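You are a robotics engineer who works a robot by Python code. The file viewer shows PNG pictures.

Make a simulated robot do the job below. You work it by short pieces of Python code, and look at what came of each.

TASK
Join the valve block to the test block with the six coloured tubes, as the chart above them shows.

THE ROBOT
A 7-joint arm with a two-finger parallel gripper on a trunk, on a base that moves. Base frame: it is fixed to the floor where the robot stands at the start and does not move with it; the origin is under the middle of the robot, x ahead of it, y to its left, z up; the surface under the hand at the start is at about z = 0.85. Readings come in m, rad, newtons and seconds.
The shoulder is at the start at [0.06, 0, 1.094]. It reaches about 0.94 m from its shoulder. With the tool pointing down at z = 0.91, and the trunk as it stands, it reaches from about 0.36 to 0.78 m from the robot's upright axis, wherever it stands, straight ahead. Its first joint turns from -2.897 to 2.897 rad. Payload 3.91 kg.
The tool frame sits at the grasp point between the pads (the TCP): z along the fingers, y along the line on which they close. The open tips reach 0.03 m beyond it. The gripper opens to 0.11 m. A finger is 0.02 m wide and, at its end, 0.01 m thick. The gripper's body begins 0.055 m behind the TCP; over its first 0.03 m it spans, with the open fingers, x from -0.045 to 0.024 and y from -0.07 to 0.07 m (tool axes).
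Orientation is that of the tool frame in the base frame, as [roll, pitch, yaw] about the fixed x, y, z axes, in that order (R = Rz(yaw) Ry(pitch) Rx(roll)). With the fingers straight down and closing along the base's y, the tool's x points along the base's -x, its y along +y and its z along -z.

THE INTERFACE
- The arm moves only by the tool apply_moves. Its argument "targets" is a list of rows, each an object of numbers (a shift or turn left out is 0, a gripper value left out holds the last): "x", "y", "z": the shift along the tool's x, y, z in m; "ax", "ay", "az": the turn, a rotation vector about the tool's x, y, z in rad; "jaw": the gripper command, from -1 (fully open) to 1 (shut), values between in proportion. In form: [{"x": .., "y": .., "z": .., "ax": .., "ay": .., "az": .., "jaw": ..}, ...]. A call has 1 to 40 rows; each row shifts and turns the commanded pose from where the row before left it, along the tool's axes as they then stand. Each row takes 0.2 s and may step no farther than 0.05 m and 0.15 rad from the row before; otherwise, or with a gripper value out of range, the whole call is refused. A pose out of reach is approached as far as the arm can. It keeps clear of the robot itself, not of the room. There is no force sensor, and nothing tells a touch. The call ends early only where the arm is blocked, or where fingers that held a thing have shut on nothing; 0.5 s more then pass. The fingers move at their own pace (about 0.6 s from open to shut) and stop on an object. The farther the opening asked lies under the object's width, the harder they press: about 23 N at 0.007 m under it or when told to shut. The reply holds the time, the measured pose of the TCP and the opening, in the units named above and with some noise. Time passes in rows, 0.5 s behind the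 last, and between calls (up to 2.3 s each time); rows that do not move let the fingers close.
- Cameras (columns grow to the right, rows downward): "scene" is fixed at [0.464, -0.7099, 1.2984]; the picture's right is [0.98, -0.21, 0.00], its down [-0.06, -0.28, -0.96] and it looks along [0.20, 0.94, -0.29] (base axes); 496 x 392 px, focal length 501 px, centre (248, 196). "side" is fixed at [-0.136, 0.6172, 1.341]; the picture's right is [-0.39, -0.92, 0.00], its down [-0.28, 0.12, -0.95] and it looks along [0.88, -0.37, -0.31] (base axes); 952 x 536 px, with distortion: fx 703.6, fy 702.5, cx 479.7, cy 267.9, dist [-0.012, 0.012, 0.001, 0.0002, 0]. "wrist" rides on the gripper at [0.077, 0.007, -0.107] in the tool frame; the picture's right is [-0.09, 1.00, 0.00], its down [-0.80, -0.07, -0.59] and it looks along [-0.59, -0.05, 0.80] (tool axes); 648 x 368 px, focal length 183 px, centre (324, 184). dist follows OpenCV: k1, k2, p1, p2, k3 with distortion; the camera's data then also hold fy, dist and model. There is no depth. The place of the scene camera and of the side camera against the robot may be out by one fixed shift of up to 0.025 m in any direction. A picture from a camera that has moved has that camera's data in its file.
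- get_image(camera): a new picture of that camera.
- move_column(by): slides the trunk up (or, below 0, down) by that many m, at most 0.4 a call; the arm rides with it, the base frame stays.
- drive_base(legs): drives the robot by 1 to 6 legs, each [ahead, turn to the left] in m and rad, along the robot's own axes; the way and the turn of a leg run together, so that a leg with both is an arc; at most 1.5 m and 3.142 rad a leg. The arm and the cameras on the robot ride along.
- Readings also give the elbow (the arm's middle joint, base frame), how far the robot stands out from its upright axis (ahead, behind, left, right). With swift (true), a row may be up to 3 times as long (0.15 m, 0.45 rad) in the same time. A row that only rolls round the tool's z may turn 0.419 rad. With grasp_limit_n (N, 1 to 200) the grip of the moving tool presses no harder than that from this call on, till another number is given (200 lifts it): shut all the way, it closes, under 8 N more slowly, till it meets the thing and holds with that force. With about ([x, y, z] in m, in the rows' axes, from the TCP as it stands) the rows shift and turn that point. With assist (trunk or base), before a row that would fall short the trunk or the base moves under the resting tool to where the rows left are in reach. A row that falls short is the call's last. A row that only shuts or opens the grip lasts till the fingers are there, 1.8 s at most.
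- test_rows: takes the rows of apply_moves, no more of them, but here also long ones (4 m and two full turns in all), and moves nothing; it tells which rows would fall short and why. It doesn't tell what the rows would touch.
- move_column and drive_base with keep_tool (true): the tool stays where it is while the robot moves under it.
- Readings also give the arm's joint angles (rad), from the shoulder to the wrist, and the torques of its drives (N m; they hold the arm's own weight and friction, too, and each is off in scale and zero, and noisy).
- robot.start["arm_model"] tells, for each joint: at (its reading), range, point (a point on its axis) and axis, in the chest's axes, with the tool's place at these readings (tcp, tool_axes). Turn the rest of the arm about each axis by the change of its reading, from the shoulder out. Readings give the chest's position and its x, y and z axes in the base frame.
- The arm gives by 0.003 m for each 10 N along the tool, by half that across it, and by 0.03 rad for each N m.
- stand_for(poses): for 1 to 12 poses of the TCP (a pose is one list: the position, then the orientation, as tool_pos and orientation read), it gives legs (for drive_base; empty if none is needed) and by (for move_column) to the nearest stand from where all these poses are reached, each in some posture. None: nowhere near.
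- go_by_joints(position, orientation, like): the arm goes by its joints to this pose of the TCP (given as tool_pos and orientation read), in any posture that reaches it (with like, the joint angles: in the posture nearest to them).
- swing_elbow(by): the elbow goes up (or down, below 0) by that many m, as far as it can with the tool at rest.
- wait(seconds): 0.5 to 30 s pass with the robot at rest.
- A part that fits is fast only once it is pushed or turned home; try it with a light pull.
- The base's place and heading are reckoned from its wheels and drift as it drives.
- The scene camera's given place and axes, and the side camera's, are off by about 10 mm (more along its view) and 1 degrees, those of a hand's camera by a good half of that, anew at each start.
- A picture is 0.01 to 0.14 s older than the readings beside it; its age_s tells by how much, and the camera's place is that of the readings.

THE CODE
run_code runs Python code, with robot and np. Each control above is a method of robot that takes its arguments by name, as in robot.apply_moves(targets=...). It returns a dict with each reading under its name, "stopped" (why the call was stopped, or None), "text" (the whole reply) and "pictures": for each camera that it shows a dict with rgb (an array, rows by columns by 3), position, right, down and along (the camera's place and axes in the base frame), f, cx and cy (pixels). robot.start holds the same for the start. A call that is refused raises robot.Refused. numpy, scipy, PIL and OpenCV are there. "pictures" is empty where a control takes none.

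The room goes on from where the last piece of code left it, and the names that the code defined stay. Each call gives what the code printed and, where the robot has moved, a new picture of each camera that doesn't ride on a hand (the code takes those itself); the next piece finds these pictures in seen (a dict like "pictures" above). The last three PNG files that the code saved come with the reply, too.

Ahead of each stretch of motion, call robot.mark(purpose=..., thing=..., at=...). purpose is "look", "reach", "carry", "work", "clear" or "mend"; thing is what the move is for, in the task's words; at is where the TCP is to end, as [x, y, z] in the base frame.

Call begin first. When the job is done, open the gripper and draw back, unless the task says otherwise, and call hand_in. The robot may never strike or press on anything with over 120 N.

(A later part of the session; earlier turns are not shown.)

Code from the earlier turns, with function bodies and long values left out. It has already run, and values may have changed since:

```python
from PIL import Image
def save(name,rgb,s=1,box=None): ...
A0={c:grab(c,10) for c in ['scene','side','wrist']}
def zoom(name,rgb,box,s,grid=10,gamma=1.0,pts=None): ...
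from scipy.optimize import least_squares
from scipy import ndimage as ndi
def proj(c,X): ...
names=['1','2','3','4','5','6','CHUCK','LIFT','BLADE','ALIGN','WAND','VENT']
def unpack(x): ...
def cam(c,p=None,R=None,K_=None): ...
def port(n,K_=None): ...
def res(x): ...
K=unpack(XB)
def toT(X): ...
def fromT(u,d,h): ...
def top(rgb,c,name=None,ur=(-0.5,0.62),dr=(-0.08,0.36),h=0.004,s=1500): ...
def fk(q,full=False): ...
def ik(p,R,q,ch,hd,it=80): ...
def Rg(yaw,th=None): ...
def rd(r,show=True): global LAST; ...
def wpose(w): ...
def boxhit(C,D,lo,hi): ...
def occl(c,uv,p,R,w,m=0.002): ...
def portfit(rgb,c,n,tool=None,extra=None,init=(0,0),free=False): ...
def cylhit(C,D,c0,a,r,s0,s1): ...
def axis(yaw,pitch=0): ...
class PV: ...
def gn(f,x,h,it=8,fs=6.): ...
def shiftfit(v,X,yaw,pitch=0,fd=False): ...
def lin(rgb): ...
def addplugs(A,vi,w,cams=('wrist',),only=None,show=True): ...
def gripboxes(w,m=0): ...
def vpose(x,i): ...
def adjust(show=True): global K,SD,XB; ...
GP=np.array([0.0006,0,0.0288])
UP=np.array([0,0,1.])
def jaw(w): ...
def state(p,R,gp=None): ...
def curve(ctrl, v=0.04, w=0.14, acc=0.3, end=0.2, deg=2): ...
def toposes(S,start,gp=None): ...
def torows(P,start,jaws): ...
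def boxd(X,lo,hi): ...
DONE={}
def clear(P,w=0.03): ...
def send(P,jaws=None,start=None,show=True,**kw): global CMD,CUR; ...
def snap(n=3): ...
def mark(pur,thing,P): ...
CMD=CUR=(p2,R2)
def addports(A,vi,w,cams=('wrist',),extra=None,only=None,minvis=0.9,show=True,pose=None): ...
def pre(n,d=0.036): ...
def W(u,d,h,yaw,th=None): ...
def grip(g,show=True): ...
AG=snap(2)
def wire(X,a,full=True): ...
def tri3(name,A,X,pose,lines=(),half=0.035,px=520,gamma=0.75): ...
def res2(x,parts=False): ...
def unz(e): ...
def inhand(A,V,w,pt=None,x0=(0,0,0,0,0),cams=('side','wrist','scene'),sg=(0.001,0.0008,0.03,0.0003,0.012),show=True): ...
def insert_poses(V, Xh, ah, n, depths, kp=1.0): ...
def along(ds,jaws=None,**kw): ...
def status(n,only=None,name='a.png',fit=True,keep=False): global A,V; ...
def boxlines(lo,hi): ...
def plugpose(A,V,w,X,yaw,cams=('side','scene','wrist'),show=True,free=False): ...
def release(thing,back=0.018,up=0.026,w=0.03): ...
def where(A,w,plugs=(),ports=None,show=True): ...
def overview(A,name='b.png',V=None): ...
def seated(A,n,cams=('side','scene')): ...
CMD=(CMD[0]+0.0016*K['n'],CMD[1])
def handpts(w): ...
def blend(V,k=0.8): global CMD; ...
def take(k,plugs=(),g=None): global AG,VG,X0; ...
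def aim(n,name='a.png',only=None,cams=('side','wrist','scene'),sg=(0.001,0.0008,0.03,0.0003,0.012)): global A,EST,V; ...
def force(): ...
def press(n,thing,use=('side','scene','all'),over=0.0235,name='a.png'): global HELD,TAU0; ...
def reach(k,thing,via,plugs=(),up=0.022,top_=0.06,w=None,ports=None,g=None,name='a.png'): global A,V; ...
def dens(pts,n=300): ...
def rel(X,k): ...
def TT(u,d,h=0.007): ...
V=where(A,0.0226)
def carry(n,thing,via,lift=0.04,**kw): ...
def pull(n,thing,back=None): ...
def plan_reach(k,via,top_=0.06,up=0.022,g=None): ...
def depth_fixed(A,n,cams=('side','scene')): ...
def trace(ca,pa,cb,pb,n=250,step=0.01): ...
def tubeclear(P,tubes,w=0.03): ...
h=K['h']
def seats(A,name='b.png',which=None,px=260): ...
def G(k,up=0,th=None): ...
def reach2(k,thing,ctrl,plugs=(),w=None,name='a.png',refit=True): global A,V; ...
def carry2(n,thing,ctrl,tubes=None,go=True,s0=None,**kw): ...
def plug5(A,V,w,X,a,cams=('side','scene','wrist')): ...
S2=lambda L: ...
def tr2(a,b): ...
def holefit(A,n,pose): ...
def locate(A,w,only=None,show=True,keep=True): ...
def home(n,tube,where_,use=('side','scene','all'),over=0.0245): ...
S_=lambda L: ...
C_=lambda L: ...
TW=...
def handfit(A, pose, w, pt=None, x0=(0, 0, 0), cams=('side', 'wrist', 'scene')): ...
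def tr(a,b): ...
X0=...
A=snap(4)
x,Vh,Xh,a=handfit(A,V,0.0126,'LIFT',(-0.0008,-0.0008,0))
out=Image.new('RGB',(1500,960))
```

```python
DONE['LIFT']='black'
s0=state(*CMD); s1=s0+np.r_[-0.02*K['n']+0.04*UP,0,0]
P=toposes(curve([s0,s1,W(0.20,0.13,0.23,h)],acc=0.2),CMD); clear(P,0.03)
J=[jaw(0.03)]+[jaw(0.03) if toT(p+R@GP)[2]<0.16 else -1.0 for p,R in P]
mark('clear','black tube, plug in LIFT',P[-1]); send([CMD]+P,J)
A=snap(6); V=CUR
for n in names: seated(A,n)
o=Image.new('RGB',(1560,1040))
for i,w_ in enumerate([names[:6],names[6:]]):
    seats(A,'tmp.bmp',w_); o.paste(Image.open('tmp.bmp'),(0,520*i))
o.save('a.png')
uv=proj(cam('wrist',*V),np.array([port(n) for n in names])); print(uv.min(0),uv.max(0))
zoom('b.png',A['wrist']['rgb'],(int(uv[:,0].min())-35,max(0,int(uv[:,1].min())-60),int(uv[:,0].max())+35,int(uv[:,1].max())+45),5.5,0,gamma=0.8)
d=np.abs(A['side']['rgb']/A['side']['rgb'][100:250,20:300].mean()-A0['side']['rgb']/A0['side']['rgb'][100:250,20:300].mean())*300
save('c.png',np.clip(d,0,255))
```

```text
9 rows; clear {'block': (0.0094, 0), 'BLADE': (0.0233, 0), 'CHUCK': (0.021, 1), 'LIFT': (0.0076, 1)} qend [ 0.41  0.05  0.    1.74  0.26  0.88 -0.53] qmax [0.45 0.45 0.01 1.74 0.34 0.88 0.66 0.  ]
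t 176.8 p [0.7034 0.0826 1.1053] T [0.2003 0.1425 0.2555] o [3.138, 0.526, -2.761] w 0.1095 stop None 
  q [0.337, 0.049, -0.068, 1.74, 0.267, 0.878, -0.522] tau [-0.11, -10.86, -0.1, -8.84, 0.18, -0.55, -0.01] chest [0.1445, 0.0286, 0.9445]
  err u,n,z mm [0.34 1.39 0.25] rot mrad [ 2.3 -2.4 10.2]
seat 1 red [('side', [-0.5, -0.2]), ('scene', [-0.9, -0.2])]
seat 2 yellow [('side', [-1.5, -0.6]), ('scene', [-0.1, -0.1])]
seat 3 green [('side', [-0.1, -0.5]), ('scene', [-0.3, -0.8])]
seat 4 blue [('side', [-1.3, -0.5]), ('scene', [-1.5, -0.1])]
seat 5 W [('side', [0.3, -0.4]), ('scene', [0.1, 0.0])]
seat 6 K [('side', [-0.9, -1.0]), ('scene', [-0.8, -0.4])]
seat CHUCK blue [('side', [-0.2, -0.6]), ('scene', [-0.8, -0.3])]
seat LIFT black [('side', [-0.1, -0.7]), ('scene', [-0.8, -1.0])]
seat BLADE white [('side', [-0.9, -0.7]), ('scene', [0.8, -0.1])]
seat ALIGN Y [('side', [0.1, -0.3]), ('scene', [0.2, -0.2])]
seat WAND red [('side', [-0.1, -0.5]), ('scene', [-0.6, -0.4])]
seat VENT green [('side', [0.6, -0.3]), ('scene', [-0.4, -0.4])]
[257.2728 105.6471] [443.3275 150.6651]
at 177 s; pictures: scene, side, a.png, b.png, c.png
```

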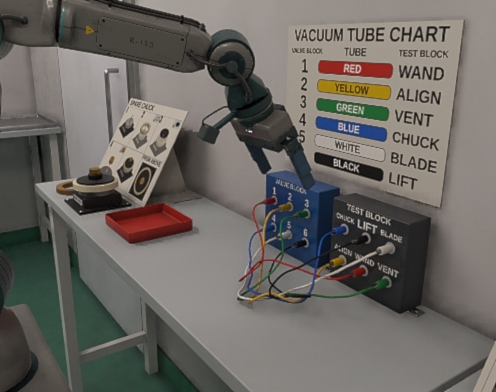

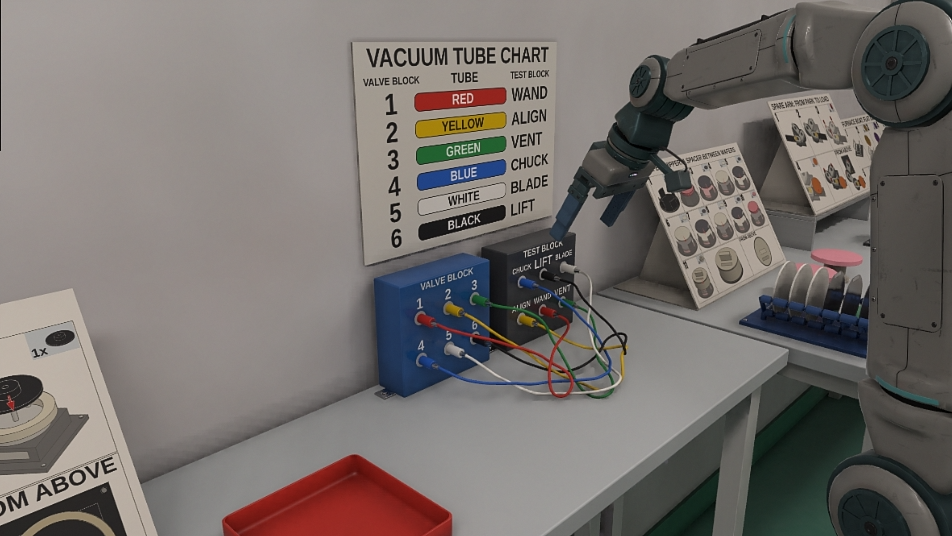

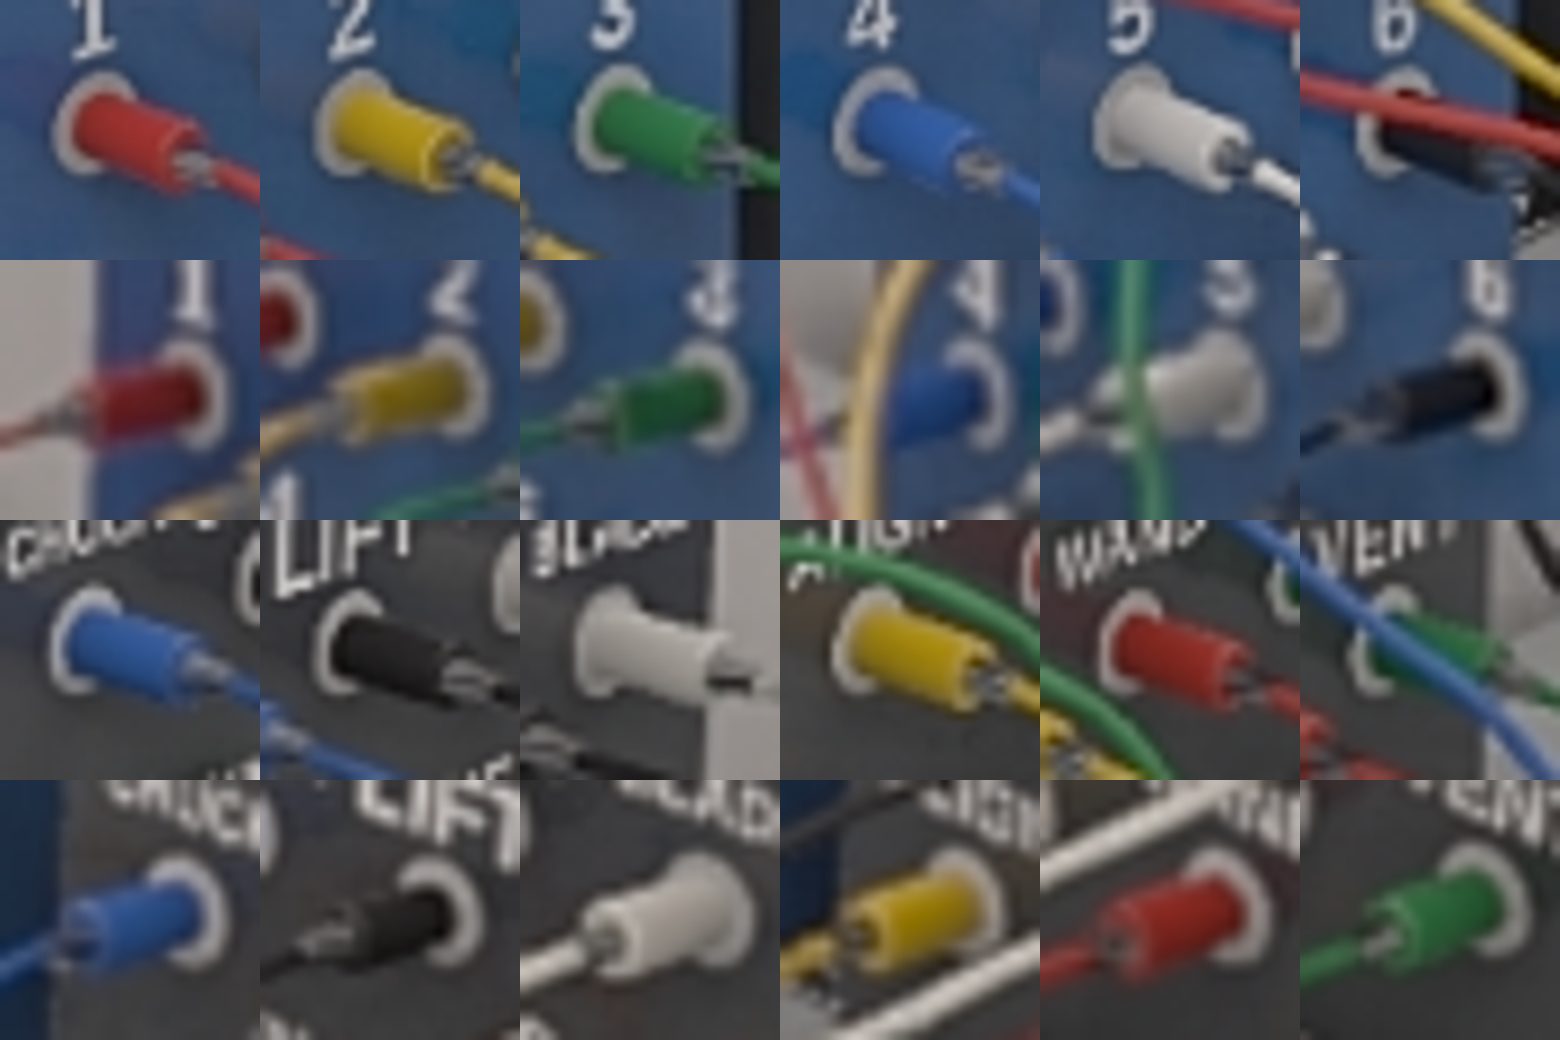

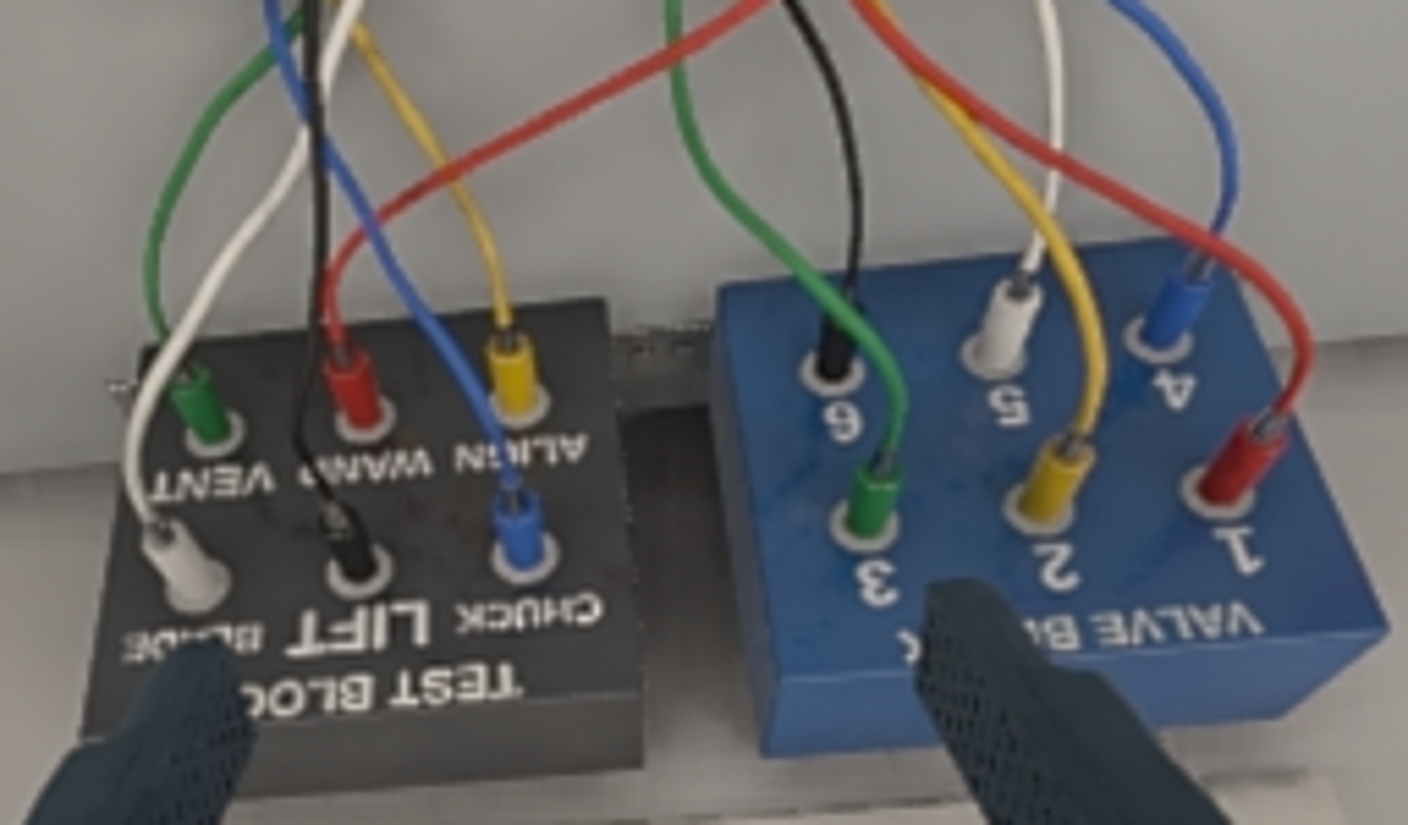

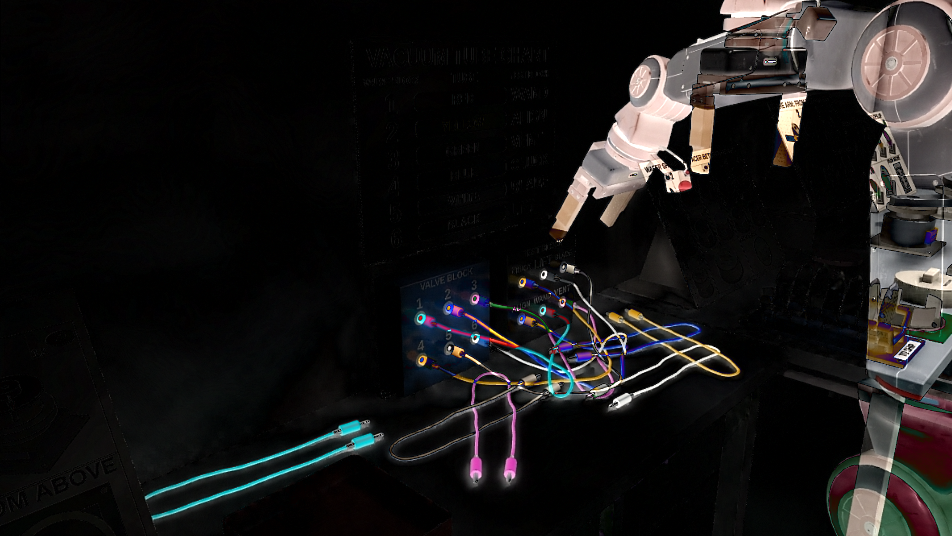

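Request:
hand_in()

```text
Handed in.
```

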